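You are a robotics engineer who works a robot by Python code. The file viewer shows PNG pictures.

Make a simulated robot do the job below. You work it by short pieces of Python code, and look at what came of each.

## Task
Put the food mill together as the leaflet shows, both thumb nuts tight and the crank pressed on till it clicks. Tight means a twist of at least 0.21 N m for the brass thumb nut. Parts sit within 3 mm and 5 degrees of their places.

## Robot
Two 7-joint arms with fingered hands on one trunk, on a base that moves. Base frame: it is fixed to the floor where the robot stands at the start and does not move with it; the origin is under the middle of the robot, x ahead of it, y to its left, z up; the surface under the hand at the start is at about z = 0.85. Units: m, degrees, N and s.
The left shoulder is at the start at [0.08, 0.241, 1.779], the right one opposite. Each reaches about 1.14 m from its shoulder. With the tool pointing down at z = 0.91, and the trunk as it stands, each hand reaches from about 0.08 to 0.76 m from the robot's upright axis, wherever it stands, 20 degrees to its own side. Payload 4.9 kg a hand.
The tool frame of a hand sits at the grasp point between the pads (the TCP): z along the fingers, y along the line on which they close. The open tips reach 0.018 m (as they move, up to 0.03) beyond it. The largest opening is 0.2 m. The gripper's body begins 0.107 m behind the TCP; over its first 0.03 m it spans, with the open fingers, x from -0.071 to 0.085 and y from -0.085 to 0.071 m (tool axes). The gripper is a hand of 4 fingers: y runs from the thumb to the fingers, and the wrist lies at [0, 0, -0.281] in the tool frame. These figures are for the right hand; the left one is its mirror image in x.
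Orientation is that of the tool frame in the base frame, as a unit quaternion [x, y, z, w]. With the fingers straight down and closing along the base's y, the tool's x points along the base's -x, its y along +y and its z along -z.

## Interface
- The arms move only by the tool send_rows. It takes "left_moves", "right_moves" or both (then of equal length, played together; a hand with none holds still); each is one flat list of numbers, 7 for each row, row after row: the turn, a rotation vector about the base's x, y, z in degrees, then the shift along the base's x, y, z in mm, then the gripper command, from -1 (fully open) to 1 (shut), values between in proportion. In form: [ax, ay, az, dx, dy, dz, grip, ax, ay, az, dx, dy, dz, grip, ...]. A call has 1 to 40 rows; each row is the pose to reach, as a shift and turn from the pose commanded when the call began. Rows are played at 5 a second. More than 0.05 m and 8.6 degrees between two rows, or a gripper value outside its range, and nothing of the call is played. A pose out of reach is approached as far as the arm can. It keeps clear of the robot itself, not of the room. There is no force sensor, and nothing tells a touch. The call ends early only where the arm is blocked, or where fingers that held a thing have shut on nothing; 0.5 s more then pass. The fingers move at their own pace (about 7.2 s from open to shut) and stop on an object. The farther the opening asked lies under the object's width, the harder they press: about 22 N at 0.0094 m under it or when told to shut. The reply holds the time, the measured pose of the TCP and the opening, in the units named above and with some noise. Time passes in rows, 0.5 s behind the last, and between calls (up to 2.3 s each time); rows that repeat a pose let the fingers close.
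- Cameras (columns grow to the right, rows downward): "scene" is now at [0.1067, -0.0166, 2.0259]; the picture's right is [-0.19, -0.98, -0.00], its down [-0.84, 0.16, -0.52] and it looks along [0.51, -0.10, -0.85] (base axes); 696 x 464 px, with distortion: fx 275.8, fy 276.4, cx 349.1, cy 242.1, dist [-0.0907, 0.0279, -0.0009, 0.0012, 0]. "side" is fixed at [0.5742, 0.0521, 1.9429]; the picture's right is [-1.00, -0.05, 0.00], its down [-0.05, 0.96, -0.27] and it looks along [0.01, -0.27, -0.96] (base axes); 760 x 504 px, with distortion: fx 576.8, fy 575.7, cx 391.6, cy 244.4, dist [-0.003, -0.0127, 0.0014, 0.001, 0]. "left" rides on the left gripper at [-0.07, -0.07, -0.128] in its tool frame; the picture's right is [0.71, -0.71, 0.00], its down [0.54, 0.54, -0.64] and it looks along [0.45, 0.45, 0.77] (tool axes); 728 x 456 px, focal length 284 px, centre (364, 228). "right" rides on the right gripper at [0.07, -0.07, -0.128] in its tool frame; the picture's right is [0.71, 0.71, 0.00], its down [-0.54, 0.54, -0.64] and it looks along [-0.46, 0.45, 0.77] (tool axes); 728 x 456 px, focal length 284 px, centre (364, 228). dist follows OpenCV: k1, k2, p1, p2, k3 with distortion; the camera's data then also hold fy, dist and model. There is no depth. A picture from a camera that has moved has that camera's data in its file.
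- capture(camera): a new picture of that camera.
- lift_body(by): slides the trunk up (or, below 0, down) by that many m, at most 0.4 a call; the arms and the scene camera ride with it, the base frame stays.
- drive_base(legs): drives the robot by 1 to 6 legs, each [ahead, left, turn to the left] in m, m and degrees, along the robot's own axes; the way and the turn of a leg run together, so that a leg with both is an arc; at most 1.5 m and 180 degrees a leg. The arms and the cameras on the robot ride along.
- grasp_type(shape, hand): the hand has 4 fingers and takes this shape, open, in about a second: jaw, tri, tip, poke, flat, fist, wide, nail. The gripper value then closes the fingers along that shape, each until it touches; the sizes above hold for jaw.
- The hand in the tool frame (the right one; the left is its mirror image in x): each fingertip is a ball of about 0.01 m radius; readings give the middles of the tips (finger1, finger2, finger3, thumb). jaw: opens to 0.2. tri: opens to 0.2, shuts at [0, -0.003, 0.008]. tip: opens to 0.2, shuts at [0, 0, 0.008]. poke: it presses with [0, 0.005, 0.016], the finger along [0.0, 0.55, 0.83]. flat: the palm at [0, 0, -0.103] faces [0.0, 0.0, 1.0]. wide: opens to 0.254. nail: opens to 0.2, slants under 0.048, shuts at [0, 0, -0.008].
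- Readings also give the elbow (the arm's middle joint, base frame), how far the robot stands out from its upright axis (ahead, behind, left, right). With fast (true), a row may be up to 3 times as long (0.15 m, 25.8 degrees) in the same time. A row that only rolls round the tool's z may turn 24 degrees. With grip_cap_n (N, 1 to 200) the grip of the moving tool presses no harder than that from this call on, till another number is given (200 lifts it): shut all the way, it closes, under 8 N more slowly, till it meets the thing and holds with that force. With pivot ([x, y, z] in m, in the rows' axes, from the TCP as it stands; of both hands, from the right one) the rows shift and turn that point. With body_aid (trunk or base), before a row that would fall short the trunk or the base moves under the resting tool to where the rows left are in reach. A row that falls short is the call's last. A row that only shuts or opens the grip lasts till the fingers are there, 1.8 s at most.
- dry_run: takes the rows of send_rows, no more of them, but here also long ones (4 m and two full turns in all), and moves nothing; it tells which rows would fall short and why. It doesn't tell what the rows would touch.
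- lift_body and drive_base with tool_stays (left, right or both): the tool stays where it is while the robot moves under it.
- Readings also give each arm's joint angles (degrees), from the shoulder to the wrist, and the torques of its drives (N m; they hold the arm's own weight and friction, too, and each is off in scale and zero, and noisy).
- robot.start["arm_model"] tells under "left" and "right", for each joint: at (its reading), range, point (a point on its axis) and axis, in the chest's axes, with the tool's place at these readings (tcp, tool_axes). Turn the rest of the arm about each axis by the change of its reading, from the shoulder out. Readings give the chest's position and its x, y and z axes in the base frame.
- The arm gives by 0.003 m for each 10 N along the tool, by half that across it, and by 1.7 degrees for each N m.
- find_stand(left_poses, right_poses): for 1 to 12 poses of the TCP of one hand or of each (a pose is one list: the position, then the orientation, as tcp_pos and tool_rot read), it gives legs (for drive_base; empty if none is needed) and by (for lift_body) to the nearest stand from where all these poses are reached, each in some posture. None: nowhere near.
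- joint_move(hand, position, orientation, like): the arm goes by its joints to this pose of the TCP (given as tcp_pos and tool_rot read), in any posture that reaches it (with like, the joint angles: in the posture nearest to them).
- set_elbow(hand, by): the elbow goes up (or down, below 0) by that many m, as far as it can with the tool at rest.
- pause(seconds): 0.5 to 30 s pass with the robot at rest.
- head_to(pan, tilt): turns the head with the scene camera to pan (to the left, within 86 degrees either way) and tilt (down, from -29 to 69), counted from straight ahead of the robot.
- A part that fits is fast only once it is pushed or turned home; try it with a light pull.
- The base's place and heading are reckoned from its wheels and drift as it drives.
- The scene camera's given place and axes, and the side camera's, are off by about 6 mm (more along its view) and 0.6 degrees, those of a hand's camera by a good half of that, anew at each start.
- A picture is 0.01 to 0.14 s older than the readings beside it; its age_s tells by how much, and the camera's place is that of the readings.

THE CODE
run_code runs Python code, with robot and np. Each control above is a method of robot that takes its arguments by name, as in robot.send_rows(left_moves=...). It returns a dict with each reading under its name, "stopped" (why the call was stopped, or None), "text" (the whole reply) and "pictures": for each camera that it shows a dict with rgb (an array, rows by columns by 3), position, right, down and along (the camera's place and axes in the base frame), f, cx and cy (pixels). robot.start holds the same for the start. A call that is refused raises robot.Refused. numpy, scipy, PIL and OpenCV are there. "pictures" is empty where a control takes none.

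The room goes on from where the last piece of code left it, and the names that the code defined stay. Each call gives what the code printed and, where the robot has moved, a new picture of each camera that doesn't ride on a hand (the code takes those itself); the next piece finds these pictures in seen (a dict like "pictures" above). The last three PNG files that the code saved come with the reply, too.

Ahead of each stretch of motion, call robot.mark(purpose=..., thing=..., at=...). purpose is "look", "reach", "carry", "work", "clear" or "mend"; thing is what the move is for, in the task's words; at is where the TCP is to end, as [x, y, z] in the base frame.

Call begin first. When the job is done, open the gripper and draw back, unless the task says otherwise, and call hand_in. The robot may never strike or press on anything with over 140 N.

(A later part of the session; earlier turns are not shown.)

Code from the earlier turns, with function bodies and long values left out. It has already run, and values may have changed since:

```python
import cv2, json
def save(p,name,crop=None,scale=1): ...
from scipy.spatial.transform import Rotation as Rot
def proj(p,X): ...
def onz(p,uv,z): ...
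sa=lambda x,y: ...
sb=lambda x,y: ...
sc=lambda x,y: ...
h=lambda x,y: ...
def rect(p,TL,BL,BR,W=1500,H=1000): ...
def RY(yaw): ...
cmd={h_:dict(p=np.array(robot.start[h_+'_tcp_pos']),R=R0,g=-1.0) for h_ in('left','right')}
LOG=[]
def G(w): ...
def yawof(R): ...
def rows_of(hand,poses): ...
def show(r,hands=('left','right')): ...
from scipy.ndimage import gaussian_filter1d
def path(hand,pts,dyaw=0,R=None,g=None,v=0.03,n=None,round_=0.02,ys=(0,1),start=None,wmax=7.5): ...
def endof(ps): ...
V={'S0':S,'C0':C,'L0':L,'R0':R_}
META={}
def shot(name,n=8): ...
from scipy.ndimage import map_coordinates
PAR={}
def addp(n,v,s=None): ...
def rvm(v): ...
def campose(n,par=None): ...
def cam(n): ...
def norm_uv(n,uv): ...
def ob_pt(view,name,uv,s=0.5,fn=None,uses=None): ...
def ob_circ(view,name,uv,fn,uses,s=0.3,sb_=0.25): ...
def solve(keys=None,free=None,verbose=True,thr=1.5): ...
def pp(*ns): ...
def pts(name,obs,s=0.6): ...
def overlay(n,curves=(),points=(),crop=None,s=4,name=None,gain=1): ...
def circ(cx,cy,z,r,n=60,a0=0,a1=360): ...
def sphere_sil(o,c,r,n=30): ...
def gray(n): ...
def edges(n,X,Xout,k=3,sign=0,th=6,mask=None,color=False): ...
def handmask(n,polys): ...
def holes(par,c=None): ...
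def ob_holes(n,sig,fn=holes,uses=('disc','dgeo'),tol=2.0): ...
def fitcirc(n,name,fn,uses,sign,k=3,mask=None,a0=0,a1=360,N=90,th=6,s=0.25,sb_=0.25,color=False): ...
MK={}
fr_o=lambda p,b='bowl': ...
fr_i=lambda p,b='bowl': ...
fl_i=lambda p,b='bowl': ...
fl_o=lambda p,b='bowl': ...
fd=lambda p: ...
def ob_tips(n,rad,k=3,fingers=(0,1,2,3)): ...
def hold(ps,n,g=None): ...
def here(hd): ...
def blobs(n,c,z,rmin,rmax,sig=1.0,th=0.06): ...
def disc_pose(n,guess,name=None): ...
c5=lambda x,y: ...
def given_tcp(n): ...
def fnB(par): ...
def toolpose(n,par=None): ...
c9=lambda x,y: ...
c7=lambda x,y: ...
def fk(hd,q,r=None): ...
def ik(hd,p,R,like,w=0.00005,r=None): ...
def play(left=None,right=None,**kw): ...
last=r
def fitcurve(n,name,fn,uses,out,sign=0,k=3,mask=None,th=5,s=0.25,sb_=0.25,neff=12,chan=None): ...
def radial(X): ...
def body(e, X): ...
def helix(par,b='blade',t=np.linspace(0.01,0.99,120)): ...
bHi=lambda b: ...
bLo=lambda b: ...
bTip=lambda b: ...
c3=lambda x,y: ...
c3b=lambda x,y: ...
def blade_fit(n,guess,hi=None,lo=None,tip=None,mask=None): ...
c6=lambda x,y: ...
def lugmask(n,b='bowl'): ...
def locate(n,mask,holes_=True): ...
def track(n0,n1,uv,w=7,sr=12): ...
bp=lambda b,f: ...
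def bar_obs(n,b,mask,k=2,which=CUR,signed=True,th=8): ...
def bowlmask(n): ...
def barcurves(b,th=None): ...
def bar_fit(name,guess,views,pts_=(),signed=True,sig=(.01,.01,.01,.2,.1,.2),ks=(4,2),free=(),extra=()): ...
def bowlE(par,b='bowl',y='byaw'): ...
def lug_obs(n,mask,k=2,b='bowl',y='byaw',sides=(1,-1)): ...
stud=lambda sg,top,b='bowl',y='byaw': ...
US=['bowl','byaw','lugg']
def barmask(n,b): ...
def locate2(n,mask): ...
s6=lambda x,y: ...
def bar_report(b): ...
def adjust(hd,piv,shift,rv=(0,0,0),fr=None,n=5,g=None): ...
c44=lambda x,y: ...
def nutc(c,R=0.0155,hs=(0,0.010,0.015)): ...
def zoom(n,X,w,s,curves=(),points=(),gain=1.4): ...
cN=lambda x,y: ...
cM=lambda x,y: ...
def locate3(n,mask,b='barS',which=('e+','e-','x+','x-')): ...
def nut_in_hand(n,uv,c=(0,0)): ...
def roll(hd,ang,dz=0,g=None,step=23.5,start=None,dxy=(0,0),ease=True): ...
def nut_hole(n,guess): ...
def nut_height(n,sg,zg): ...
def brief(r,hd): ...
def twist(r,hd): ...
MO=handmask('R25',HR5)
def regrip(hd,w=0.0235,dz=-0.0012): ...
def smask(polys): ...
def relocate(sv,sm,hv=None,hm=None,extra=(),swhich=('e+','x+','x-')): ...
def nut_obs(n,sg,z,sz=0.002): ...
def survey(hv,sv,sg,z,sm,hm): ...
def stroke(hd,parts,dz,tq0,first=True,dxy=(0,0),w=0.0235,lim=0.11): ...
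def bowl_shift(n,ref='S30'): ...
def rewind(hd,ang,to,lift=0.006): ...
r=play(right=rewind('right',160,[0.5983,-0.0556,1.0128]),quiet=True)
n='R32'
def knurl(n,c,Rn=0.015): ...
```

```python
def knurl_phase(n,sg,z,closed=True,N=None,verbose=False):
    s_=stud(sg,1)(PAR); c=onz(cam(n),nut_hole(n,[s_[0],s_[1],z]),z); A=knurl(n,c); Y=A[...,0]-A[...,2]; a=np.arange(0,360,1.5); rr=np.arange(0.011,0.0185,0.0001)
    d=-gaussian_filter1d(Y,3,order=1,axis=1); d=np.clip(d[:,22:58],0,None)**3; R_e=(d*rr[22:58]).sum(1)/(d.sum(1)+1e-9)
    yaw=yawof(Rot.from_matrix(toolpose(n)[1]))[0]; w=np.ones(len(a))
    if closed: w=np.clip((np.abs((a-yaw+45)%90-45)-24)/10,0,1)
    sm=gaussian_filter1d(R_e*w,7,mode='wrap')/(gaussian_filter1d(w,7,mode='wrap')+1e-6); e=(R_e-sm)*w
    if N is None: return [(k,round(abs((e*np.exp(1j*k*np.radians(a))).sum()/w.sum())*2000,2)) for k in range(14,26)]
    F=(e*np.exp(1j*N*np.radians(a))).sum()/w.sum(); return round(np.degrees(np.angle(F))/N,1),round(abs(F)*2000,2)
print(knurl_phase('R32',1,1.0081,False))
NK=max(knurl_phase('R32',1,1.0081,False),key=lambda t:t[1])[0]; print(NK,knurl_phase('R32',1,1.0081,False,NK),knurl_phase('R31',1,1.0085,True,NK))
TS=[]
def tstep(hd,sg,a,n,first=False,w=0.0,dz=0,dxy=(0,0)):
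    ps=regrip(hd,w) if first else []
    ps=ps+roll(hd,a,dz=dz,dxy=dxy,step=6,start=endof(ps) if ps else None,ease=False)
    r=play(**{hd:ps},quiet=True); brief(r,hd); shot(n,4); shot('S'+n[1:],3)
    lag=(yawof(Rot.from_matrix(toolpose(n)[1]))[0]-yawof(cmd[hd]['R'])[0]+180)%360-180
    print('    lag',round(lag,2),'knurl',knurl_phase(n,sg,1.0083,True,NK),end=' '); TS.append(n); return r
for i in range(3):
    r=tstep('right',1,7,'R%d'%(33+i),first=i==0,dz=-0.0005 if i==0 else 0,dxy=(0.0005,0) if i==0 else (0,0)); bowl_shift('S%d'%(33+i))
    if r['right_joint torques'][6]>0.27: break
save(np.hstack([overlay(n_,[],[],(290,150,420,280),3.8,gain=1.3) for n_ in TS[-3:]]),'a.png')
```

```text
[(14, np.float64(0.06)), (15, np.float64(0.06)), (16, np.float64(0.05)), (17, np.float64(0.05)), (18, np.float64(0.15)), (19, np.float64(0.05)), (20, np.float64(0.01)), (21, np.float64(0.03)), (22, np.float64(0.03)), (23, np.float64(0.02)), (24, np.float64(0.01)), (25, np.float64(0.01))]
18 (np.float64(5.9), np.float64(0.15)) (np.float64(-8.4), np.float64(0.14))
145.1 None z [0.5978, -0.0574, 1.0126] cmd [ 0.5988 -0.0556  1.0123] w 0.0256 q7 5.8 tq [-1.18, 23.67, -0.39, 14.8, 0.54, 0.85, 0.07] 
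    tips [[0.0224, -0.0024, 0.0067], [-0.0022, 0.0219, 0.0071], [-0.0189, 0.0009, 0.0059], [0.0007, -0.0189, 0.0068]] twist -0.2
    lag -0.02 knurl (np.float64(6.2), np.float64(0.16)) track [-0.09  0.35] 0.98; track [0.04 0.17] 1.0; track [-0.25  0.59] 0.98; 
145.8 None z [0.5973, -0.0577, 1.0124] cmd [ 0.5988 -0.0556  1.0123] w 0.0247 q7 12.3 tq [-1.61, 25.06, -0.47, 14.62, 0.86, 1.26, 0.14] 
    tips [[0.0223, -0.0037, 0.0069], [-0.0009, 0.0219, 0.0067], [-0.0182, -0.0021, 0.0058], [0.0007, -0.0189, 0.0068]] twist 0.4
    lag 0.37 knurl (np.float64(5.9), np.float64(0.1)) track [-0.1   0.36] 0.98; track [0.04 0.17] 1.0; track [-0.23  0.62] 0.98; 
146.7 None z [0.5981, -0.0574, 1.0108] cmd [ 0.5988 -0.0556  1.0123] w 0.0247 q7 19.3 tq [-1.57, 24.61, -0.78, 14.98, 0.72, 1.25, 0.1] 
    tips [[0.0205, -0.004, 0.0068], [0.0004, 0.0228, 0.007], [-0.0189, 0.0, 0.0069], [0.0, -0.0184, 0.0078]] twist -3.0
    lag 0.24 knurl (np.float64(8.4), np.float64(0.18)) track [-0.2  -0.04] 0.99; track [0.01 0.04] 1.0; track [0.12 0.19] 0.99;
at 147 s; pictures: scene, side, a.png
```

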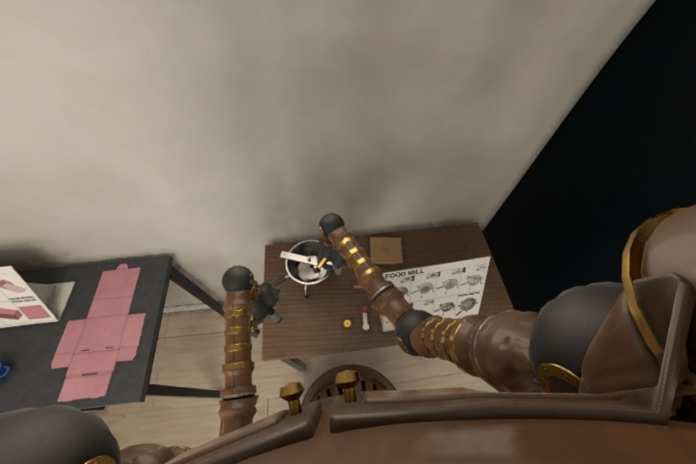

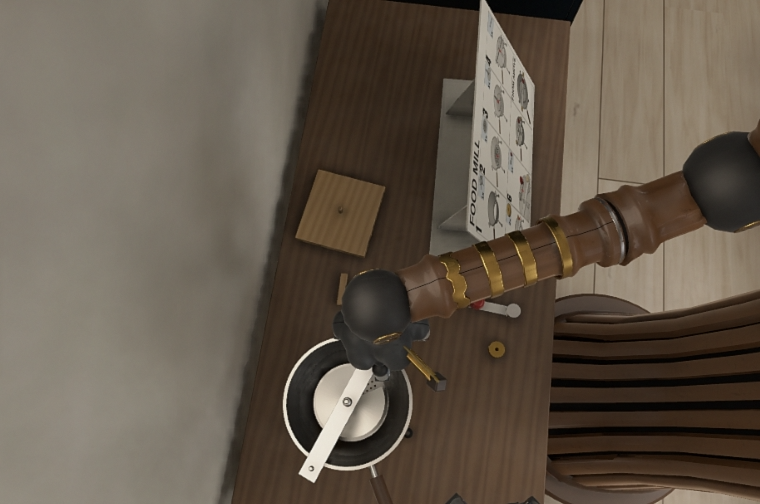

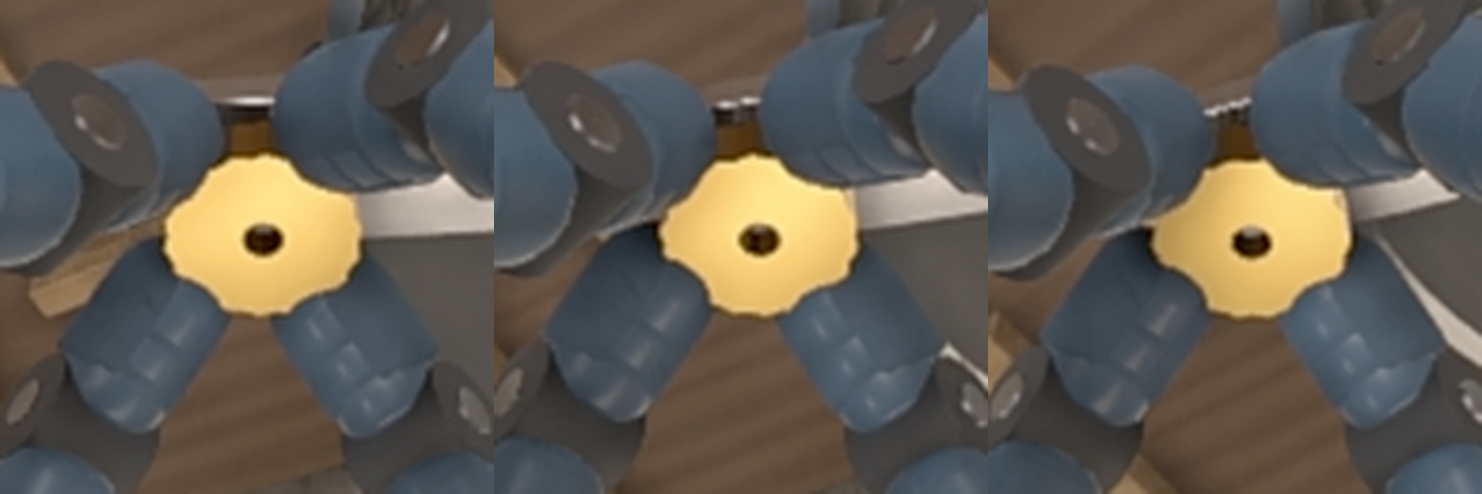

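```python
def jac(hd,q,r):
    p0,R0_,_=fk(hd,q,r); J=np.zeros((6,7))
    for i in range(7):
        q2=np.array(q,float);q2[i]+=0.05;p1,R1,_=fk(hd,q2,r); J[:3,i]=(p1-p0)/np.radians(0.05); J[3:,i]=Rot.from_matrix(R1@R0_.T).as_rotvec()/np.radians(0.05)
    return J
SIG=np.array([.3,.7,.3,.4,.1,.1,.04])
def wrench(hd,r,base):
    J=jac(hd,r[hd+'_joint angles'],r); d=np.array(r[hd+'_joint torques'])-base
    A=np.vstack([J.T/SIG[:,None],np.diag([0,0,0,1/.15,1/.15,0])]); return np.linalg.lstsq(A,np.r_[d/SIG,np.zeros(6)],rcond=None)[0].round(2)
base=np.array([0.16,21.5,0.7,13.5,0.03,0.0,-0.04])
for r_ in LOG[-3:]: print('hand pushes with',wrench('right',r_,base))
for n in('R32','R33','R34','R35'):
    print(n,nut_in_hand(n,nut_hole(n,np.r_[stud(1,1)(PAR)[:2],1.0083]),np.array(META[n]['r']['right_fingertips'])[[0,2],0].mean()*np.array([1,0])+np.array(META[n]['r']['right_fingertips'])[[1,3],1].mean()*np.array([0,1])))
ims=[]
for n in('R31','R32','R33','R34','R35'):
    c=onz(cam(n),nut_hole(n,np.r_[stud(1,1)(PAR)[:2],1.0083]),1.0083); A=knurl(n,c).transpose(1,0,2); A=(255*(A/255).clip(0,1)**0.7).astype(np.uint8); ims.append(cv2.resize(A,(1440,190),interpolation=cv2.INTER_CUBIC))
save(np.vstack(ims),'a.png')
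```

```text
hand pushes with [ 1.91  3.37  0.45 -0.12 -0.06 -0.1 ]
hand pushes with [ 3.2   4.76 -0.51 -0.09  0.01 -0.18]
hand pushes with [ 3.02  4.62 -0.15 -0.15 -0.06 -0.13]
R32 [-0.0003  0.0004  0.0023]
R33 [0.0018 0.0015 0.0016]
R34 [0.0022 0.0016 0.0013]
R35 [0.001  0.0024 0.0024]
at 147 s; pictures: a.png
```

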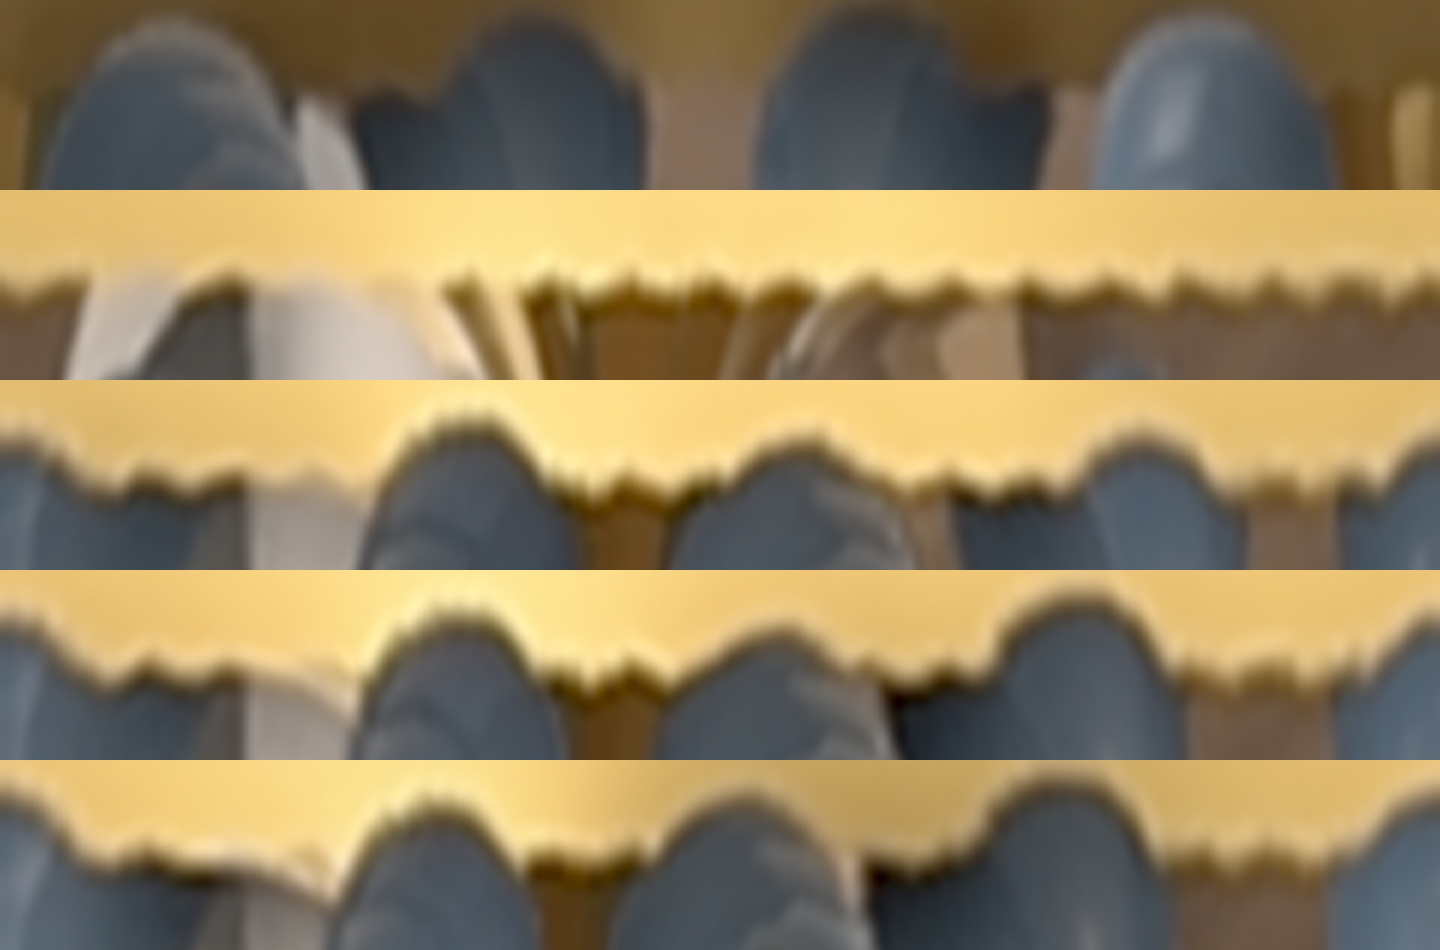

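```python
def strips(ns,sg,z=1.0083):
    ims=[]
    for n in ns:
        c=onz(cam(n),nut_hole(n,np.r_[stud(sg,1)(PAR)[:2],z]),z); A=knurl(n,c).transpose(1,0,2); A=(255*(A/255).clip(0,1)**0.7).astype(np.uint8); ims.append(cv2.resize(A,(1440,150),interpolation=cv2.INTER_CUBIC))
    return np.vstack(ims)
for i in range(2):
    r=tstep('right',1,11.5,'R%d'%(36+i),dxy=(-0.0011,-0.0016) if i==0 else (0,0)); bowl_shift('S%d'%(36+i)); print(wrench('right',r,base))
    if r['right_joint torques'][6]>0.25: break
save(strips(['R32']+TS[-3:],1),'a.png')
```

```text
147.4 None z [0.5979, -0.0571, 1.011] cmd [ 0.5977 -0.0572  1.0123] w 0.0243 q7 30.3 tq [-0.25, 24.61, 0.05, 14.77, 0.31, 0.7, 0.26] 
    tips [[0.0213, -0.0003, 0.0072], [0.0031, 0.0226, 0.0075], [-0.0192, 0.0011, 0.0064], [0.0, -0.0184, 0.0078]] twist -3.0
    lag 0.38 knurl (np.float64(5.7), np.float64(0.16)) track [-0.34 -0.21] 0.98; track [-0.01  0.  ] 1.0; track [0.06 0.11] 1.0; 
[ 1.96  2.27  1.41 -0.11 -0.01 -0.29]
at 147 s; pictures: scene, side, a.png
```

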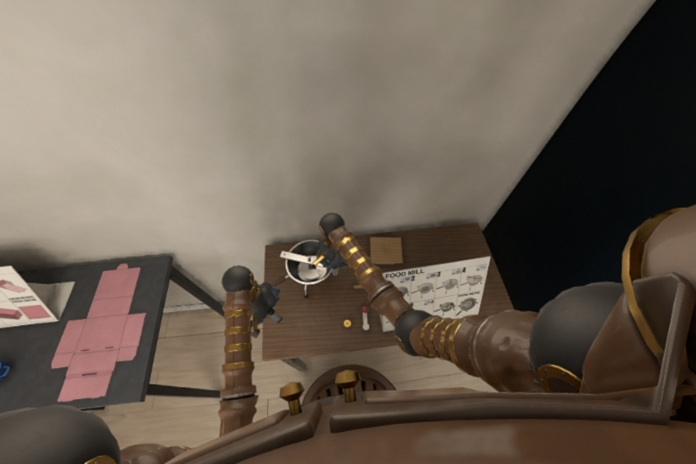

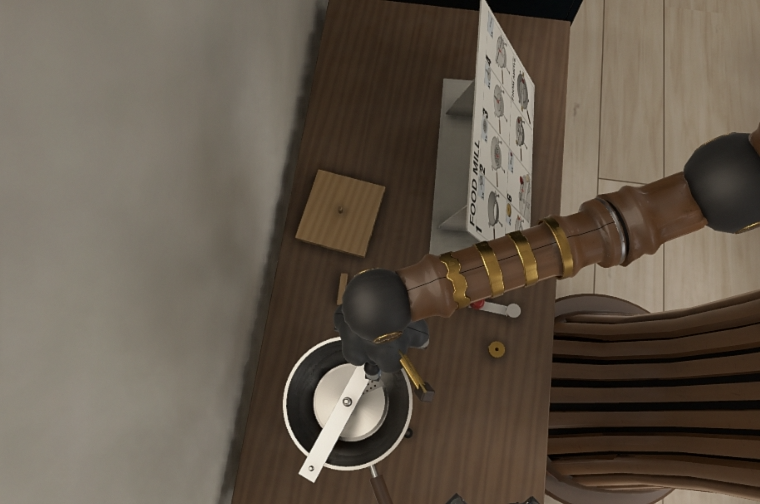

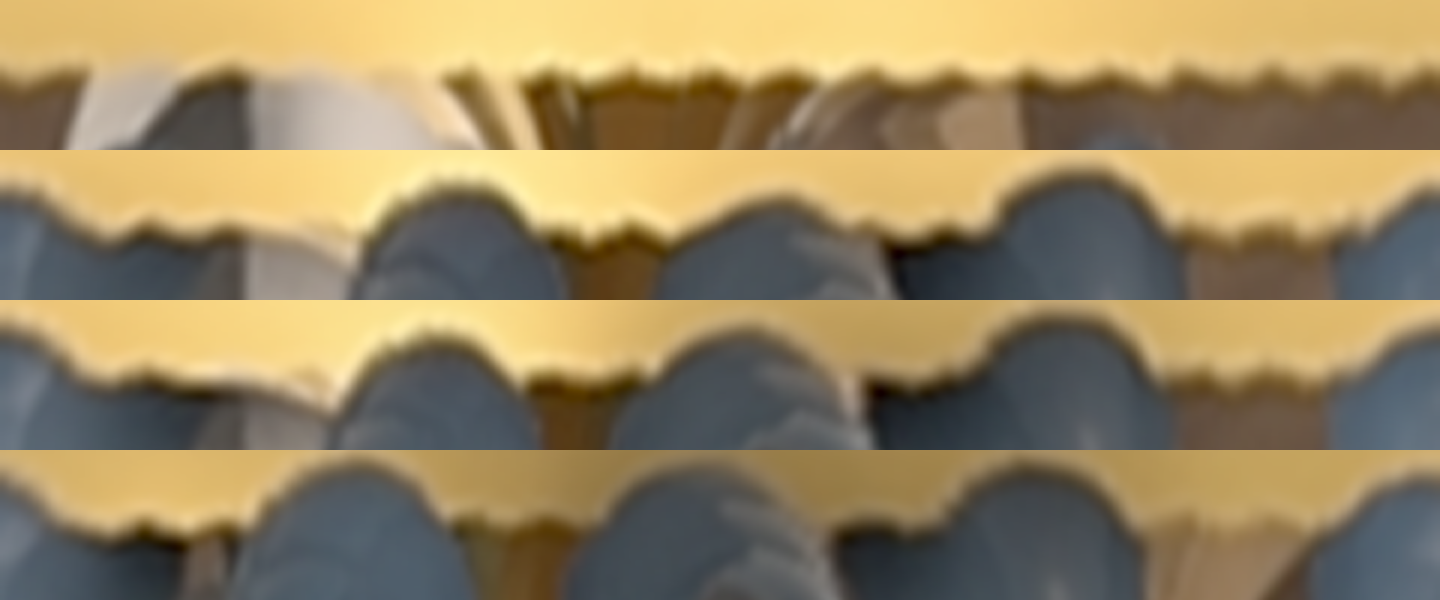

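```python
r=tstep('right',1,8,'R37',dxy=(-0.0005,-0.0006)); bowl_shift('S37'); print(wrench('right',r,base))
save(strips(['R32']+TS[-2:],1),'a.png')
```

```text
148.2 None z [0.5954, -0.0553, 1.0113] cmd [ 0.5972 -0.0578  1.0123] w 0.0244 q7 38.1 tq [2.01, 23.5, 1.39, 13.96, -0.36, 0.52, 0.42] 
    tips [[0.0211, -0.0011, 0.0074], [0.0042, 0.022, 0.0068], [-0.0192, 0.0011, 0.0064], [0.0, -0.0184, 0.0078]] twist -4.3
    lag 0.57 knurl (np.float64(2.3), np.float64(0.13)) track [-4.95 -3.42] 0.97; track [-2.06 -1.27] 0.99; track [-3.09 -0.15] 0.97; 
[ 2.46 -0.97  0.04  0.04  0.04 -0.46]
at 149 s; pictures: scene, side, a.png
```

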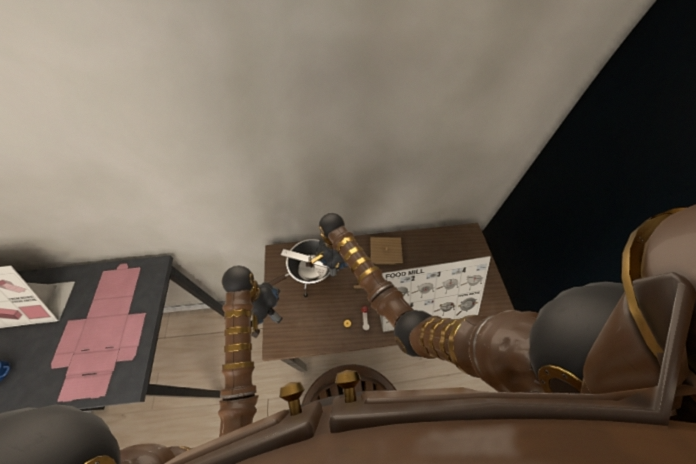

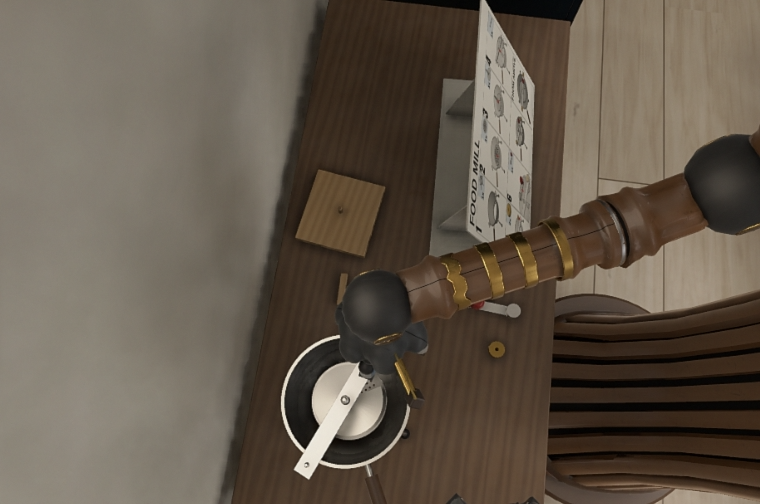

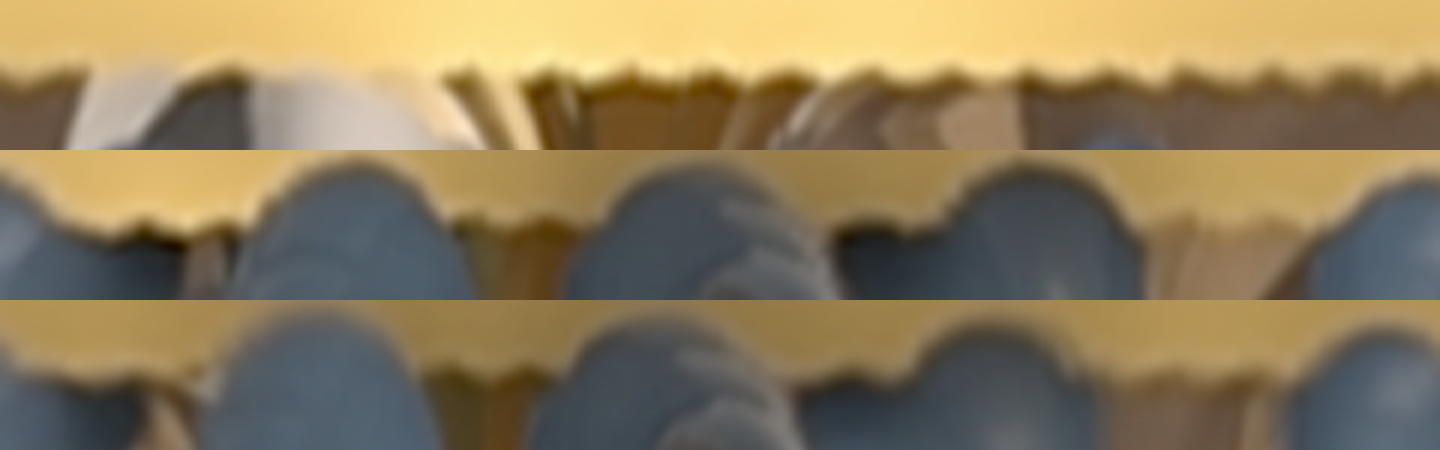

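```python
robot.mark(purpose='clear',thing='thumb nut',at=[0.62,-0.30,1.13])
p0=cmd['right']['p'].copy()
ps=hold(here('right'),1,G(0.05))[1:]+path('right',[p0+[0,0,0.07],(0.62,-0.30,1.13)],g=G(0.05),v=0.04,round_=0.02)
r=play(right=ps)
shot('S38'); bowl_shift('S38')
robot.mark(purpose='reach',thing='thumb nut',at=[0.3897,-0.0599,0.869])
ps=path('left',[(0.405,0.0,1.02),(0.3897,-0.0599,0.975),(0.3897,-0.0599,0.925)],dyaw=145,g=G(0.05),v=0.035,round_=0.02,ys=(0,0.85),wmax=8.3)
play(left=ps+path('left',[(0.3897,-0.0599,0.866)],start=endof(ps)),dry=True)
print([ (p+R.apply([-0.088,-0.088,-0.13])).round(2) for p,R,g in ps[8::2]])
overlay('S38',[circ(*fr_o(PAR))],[],(270,310,430,500),6,'b.png');
```

```text
t 153.2 stopped None
right pos [0.6204, -0.3015, 1.1288] cmd [ 0.62 -0.3   1.13] ypr [-108.71    0.29    0.21] w 0.0505
   q [0.6, 11.7, 7.1, 92.9, -1.3, -104.6, 10.8] tq [-0.08, 20.57, -0.38, 13.28, -0.02, 0.01, 0.0] elbow [0.2104, -0.2463, 1.3487]
   tips [[0.0334, 0.0002, 0.0081], [0.0, 0.0352, 0.0081], [-0.0342, 0.0001, 0.0072], [0.0001, -0.0346, 0.0081]]
track [-5.92 -4.93] 0.92; track [-2.95 -0.9 ] 0.99; track [-2.94 -1.89] 0.97; 
28 rows: every row is in reach
left fingertips at the last pose, as now bent (base frame): [[0.423, -0.053, 0.858], [0.383, -0.025, 0.858], [0.356, -0.065, 0.858], [0.395, -0.093, 0.858]]
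[array([0.35, 0.01, 1.18]), array([ 0.37, -0.03,  1.17]), array([ 0.4 , -0.07,  1.16]), array([ 0.43, -0.11,  1.15]), array([ 0.46, -0.12,  1.14]), array([ 0.48, -0.13,  1.12]), array([ 0.49, -0.12,  1.1 ]), array([ 0.49, -0.13,  1.08]), array([ 0.49, -0.13,  1.06])]
at 153 s; pictures: scene, side, b.png
```

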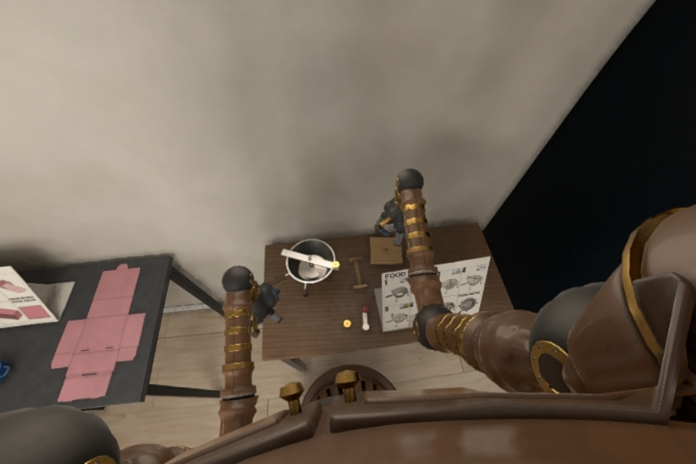

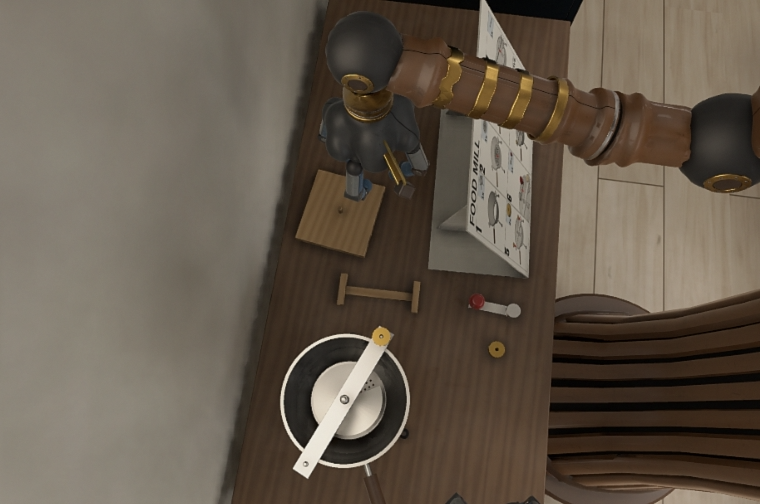

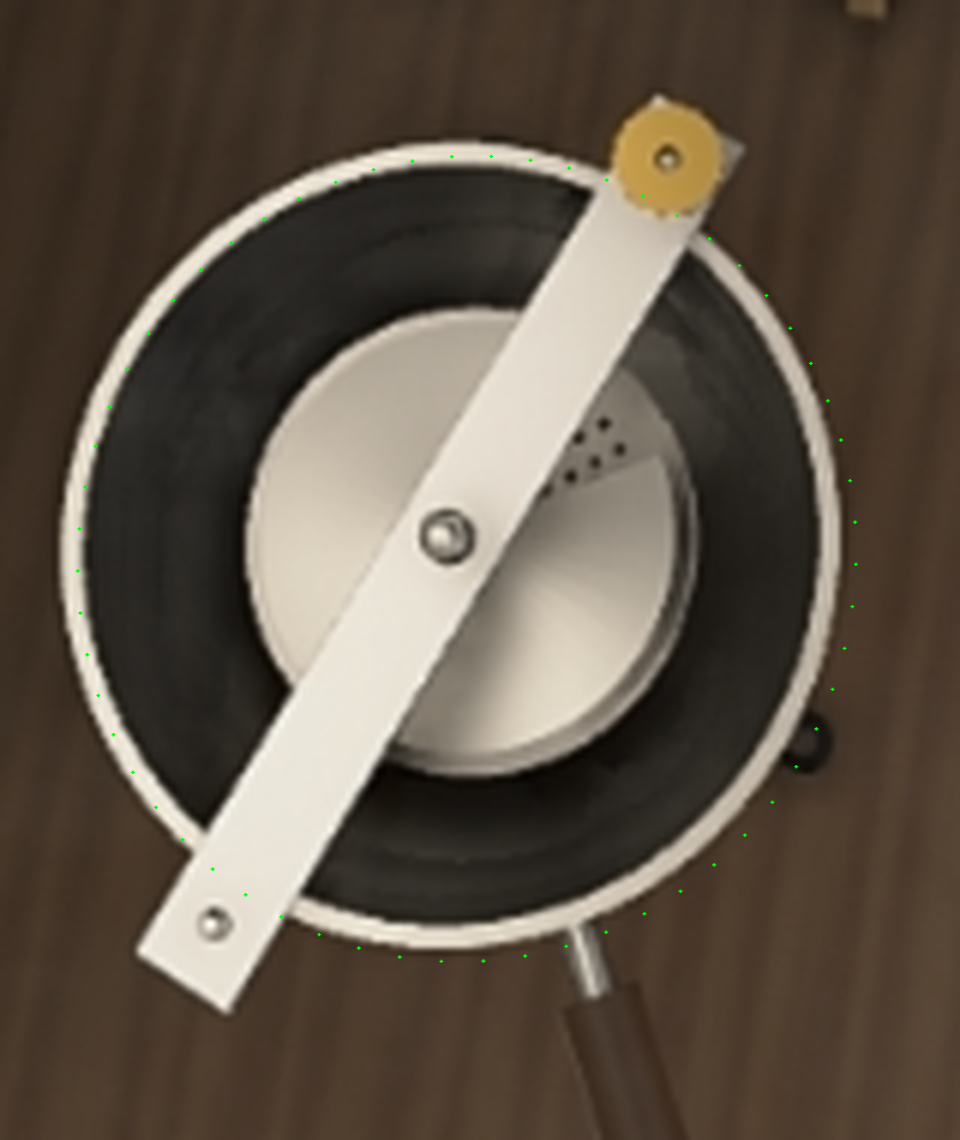

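```python
A=onz(cam('S38'),s6(667,159),1.0083);B_=onz(cam('S38'),s6(213,924),1.003); print(A,B_)
PAR['bowl'][:2]=(A+B_)[:2]/2; PAR['barS'][:2]=(A+B_)[:2]/2; PAR['byaw'][0]=PAR['barS'][5]=np.arctan2(*(A-B_)[1::-1])
ob_pt('S38','nutR',s6(667,159),0.3,lambda par:np.r_[stud(1,1)(par)[:2],1.0083],US); ob_pt('S38','studL',s6(212,924),0.4,stud(-1,1),US)
relocate('S38',smask([[(368,322),(398,322),(398,350),(368,350)]]),extra=[('S38','nutR'),('S38','studL')],swhich=('e+','x-'))
r=play(left=ps)
shot('L39')
overlay('L39',nutc(PAR['nutN'],0.015,hs=(0,)),[PAR['hub']],None,2,'a.png');
```

```text
[ 0.5994 -0.0566  1.0083] [0.7045 0.1396 1.003 ]
rms 0.15 it 1
rms 0.16 it 1
bowl [0.6522 0.0416 0.9844] yaw [-118.3204] studs [ 0.5992 -0.0567  1.003 ] [0.7053 0.14   1.003 ]
t 158.9 stopped None
left pos [0.3892, -0.0573, 0.9247] cmd [ 0.3897 -0.0599  0.925 ] ypr [9.98 0.12 0.1 ] w 0.0506
   q [-4.7, -1.8, -38.1, 79.8, -1.2, -78.4, 143.0] tq [-0.97, 11.17, 2.29, 11.3, 0.24, 0.05, -0.47] elbow [0.0952, 0.2151, 1.3275]
   tips [[-0.0345, 0.0008, 0.0079], [0.0, 0.0338, 0.0075], [0.0336, 0.0002, 0.0076], [0.0004, -0.0345, 0.0072]]
at 159 s; pictures: scene, side, a.png
```

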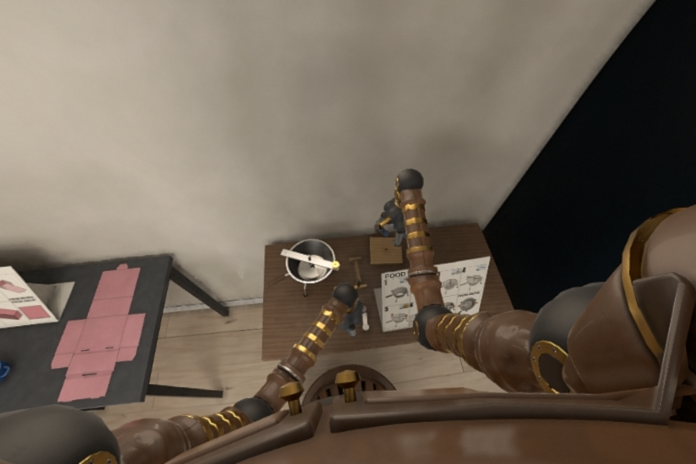

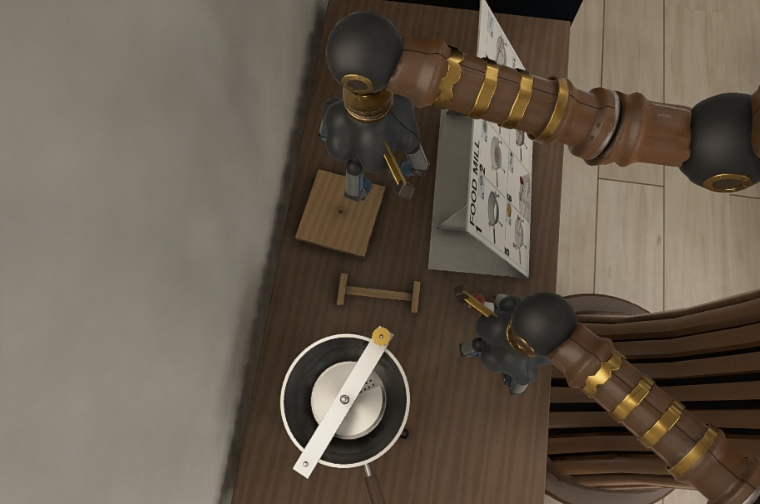

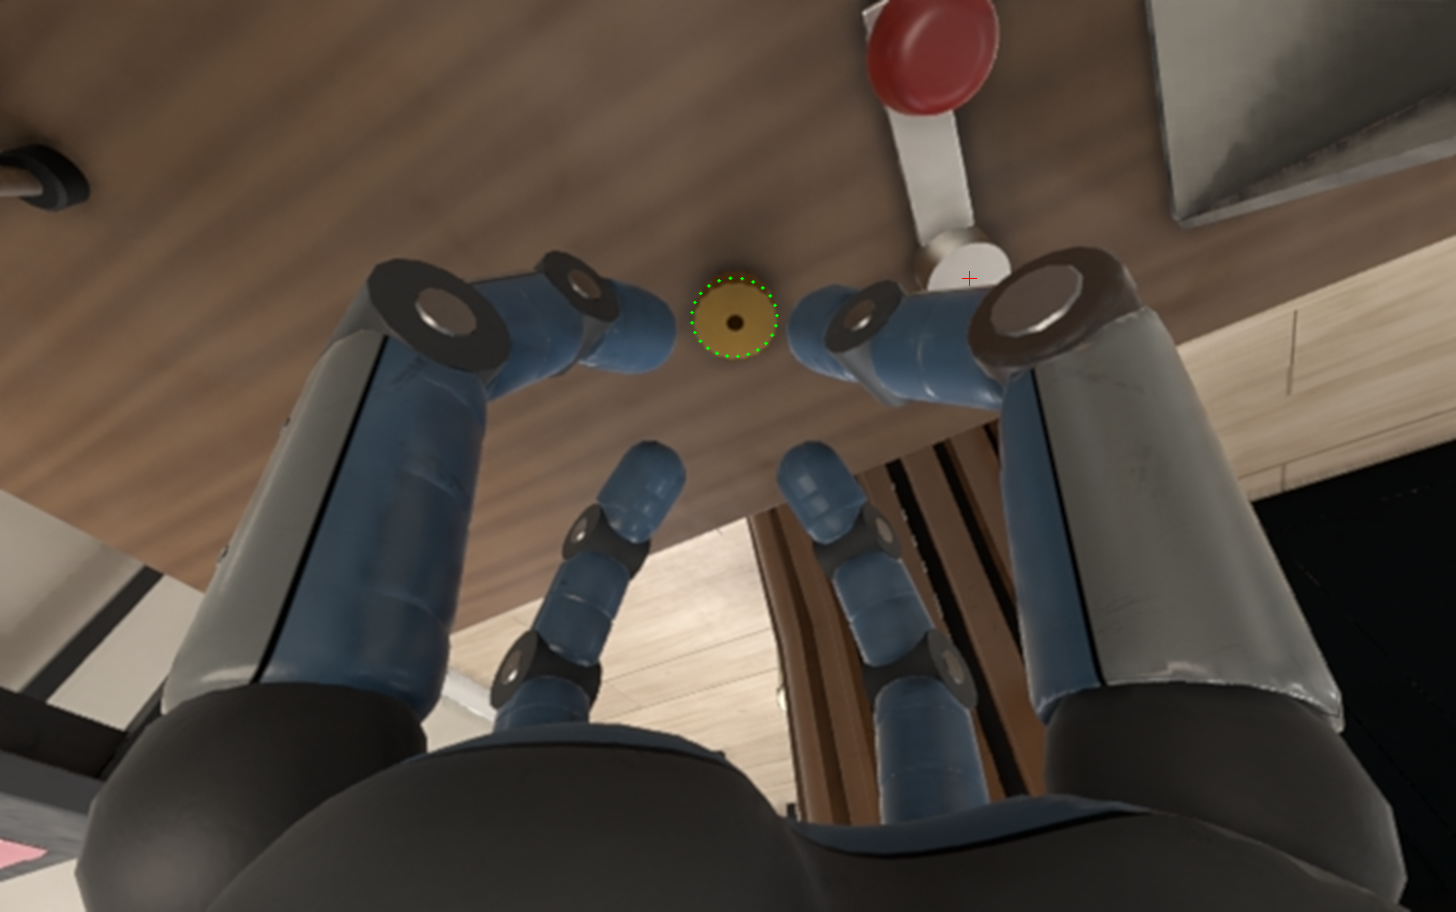

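```python
pts('nutN',{'L39':h(735.5,323)},0.4)
solve([('L39','nutN')],['vL39'])
off=toolpose('L39')[0]-cmd['left']['p']; print(off)
tg=np.array([0.3897,-0.0599,0.8685])-off*np.array([0.8,0.8,0.3])
ps=path('left',[tg+[0,0,0.025],tg],g=G(0.044),v=0.016,round_=0.008)
r=play(left=hold(ps,2,G(0.0235)),grip_cap_n=200)
shot('L40')
robot.mark(purpose='carry',thing='thumb nut',at=[0.7053,0.140,1.016])
r=play(left=path('left',[tg+[0,0,0.035]],v=0.012))
shot('L41'); tp,Rt=toolpose('L41'); uvL=nut_hole('L41',tp+[0,0,-0.002]); print(uvL,nut_hole('L40',toolpose('L40')[0]+[0,0,-0.002]))
save(np.hstack([overlay(n_,[],[],(300,150,440,280),5,gain=1.3) for n_ in('L40','L41')]),'a.png')
```

```text
rms 0.64 it 3
[-0.0004  0.0025 -0.0008]
t 161.4 stopped None
left pos [0.389, -0.061, 0.8688] cmd [ 0.39   -0.0619  0.8688] ypr [9.98 0.12 0.1 ] w 0.0331
   q [-7.1, 2.5, -39.8, 67.8, 1.6, -69.7, 146.3] tq [-0.66, 13.32, 3.07, 10.37, 0.14, 0.13, -0.44] elbow [0.1277, 0.2089, 1.3356]
   tips [[-0.0203, 0.0005, 0.0043], [0.0004, 0.0199, 0.0048], [0.0197, -0.0004, 0.0049], [0.0, -0.0216, 0.0058]]
t 162.6 stopped None
left pos [0.3879, -0.0611, 0.9037] cmd [ 0.39   -0.0619  0.9038] ypr [9.98 0.12 0.1 ] w 0.0331
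   q [-6.0, -0.1, -38.6, 75.4, -0.1, -75.3, 144.6] tq [-1.69, 13.0, 2.99, 10.77, 0.39, 0.06, -0.35] elbow [0.1094, 0.2116, 1.3318]
   tips [[-0.0203, 0.0005, 0.0043], [0.0004, 0.0199, 0.0048], [0.0197, -0.0004, 0.0049], [0.0, -0.0216, 0.0058]]
[365.6237 209.4329] [365.5992 209.4671]
at 163 s; pictures: scene, side, a.png
```

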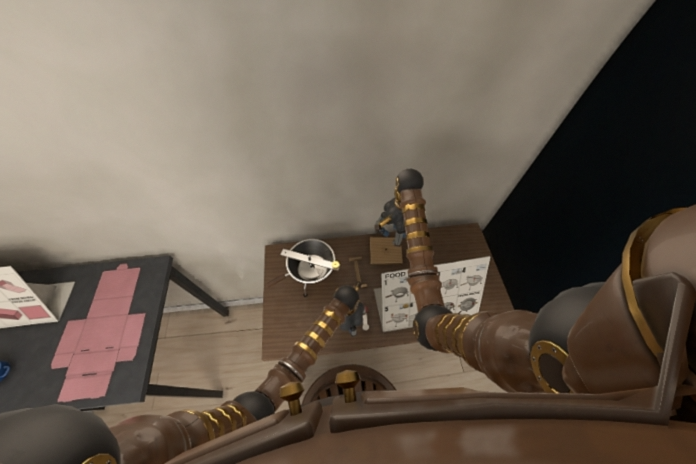

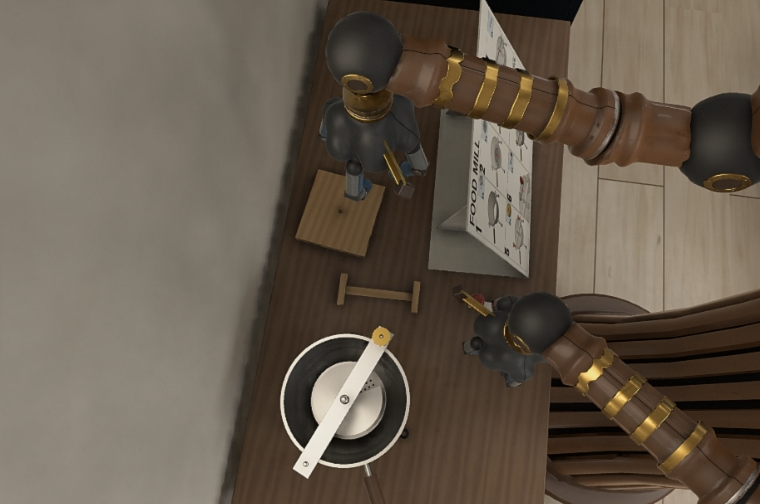

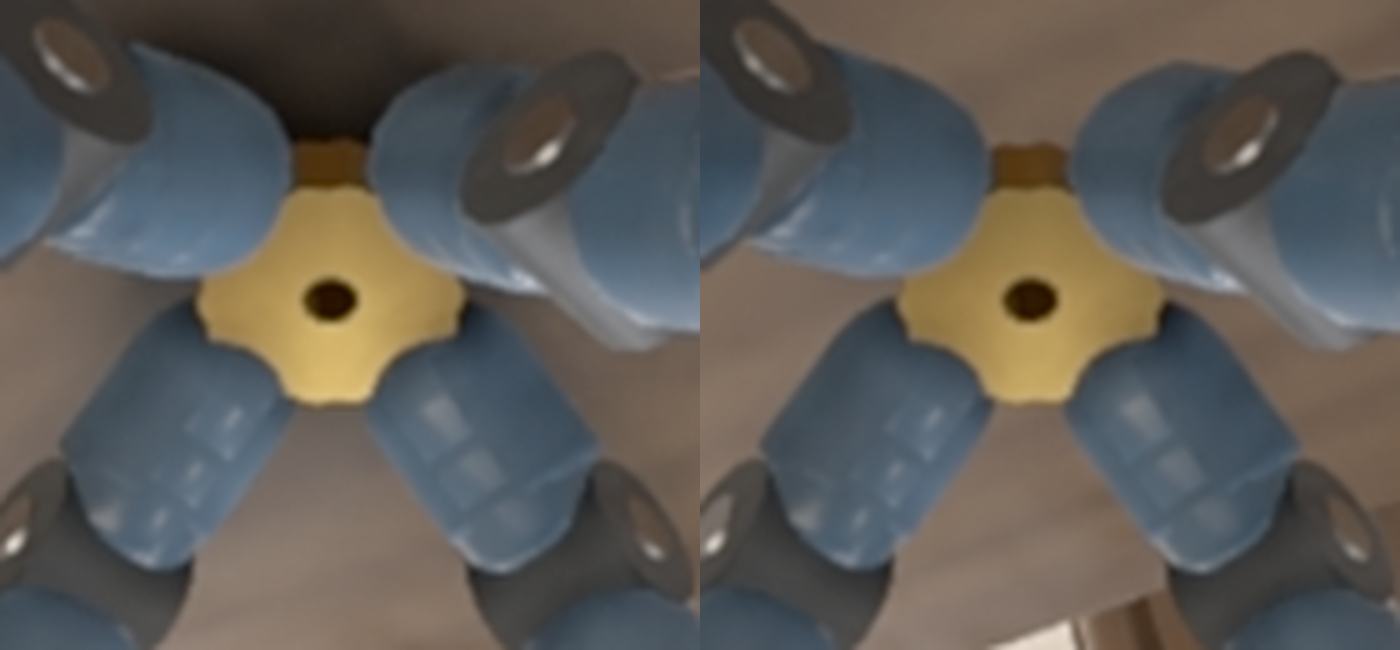

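```python
print('table far edge',onz(cam('L0'),h(432,71),0.8495),onz(cam('L5'),h(1125,362),0.8495),onz(cam('R21'),h(160,371),0.8495),onz(cam('R21'),h(272,0),0.8495),onz(cam('R29'),h(168,0),0.8495))
print('skirting/floor',onz(cam('L29'),h(1175,346),0),onz(cam('L29'),h(1340,360),0),onz(cam('L2'),h(1262,394),0),onz(cam('L2'),h(1420,405),0), onz(cam('C7'),(200,310),0),onz(cam('C7'),(255,302),0))
tp=toolpose('R13')[0]
for z in(0.13,0.15,0.17): print(z,[np.linalg.norm((onz(cam('S13'),s6(*u),tp[2]+z)-tp)[:2]).round(3) for u in((890,765),(893,830),(840,858))])
ps=path('left',[(0.46,-0.015,1.035),(0.60,0.09,1.075),(0.7053,0.139,1.058)],dyaw=42,v=0.038,round_=0.03)
play(left=ps+path('left',[(0.7053,0.14,1.008)],start=endof(ps)),dry=True)
```

```text
table far edge [0.8513 0.2564 0.8495] [0.8503 0.2587 0.8495] [0.8509 0.2544 0.8495] [ 0.8279 -0.0079  0.8495] [0.8303 0.0238 0.8495]
skirting/floor [1.0058 1.2667 0.    ] [1.0447 1.6801 0.    ] [1.0056 1.2549 0.    ] [1.0368 1.6376 0.    ] [0.9205 0.9862 0.    ] [0.9021 0.5596 0.    ]
0.13 [np.float64(0.116), np.float64(0.122), np.float64(0.116)]
0.15 [np.float64(0.115), np.float64(0.121), np.float64(0.115)]
0.17 [np.float64(0.114), np.float64(0.12), np.float64(0.114)]
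17 rows: every row is in reach
left fingertips at the last pose, as now bent (base frame): [[0.717, 0.157, 1.003], [0.689, 0.153, 1.003], [0.692, 0.125, 1.003], [0.721, 0.128, 1.002]]
at 163 s; pictures: scene, side
```

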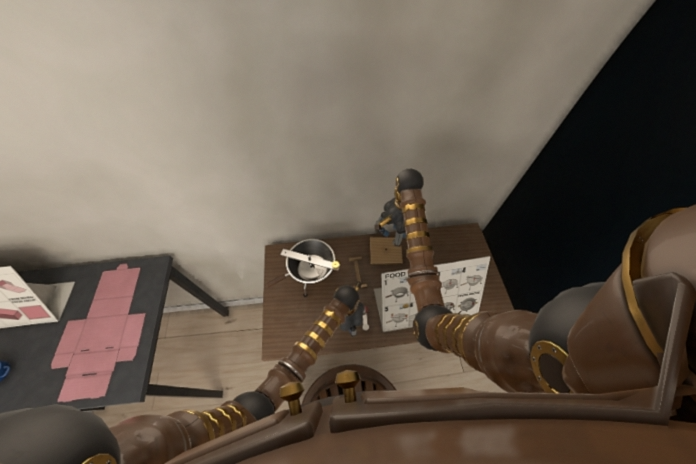

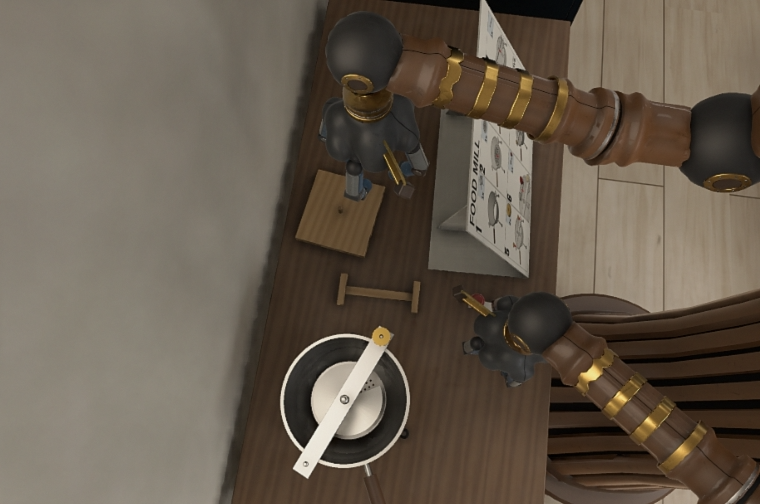

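```python
r=play(left=ps); print([ (k,r[k]) for k in r if 'allow' in k])
shot('L42');shot('S42')
overlay('L42',barcurves('barS')+[circ(*f(PAR)) for f in(fr_o,fr_i)],[stud(-1,1)(PAR)],None,2,'a.png');
overlay('L42',[],[],(240,100,480,280),6,'b.png');
```

```text
t 166.1 stopped None
left pos [0.704, 0.1404, 1.0583] cmd [0.7053 0.139  1.058 ] ypr [51.95  0.1   0.21] w 0.0331
   q [3.3, 24.1, -19.8, 66.8, 7.7, -89.5, 156.8] tq [0.1, 27.88, 3.6, 11.69, 0.2, -0.08, -0.39] elbow [0.2983, 0.2374, 1.3875]
   tips [[-0.0203, 0.0005, 0.0043], [0.0004, 0.0199, 0.0048], [0.0197, -0.0004, 0.0049], [0.0, -0.0216, 0.0058]]
[("left joints allow a turn about the tool's z of", [360.0, -20.0])]
at 166 s; pictures: scene, side, a.png, b.png
```

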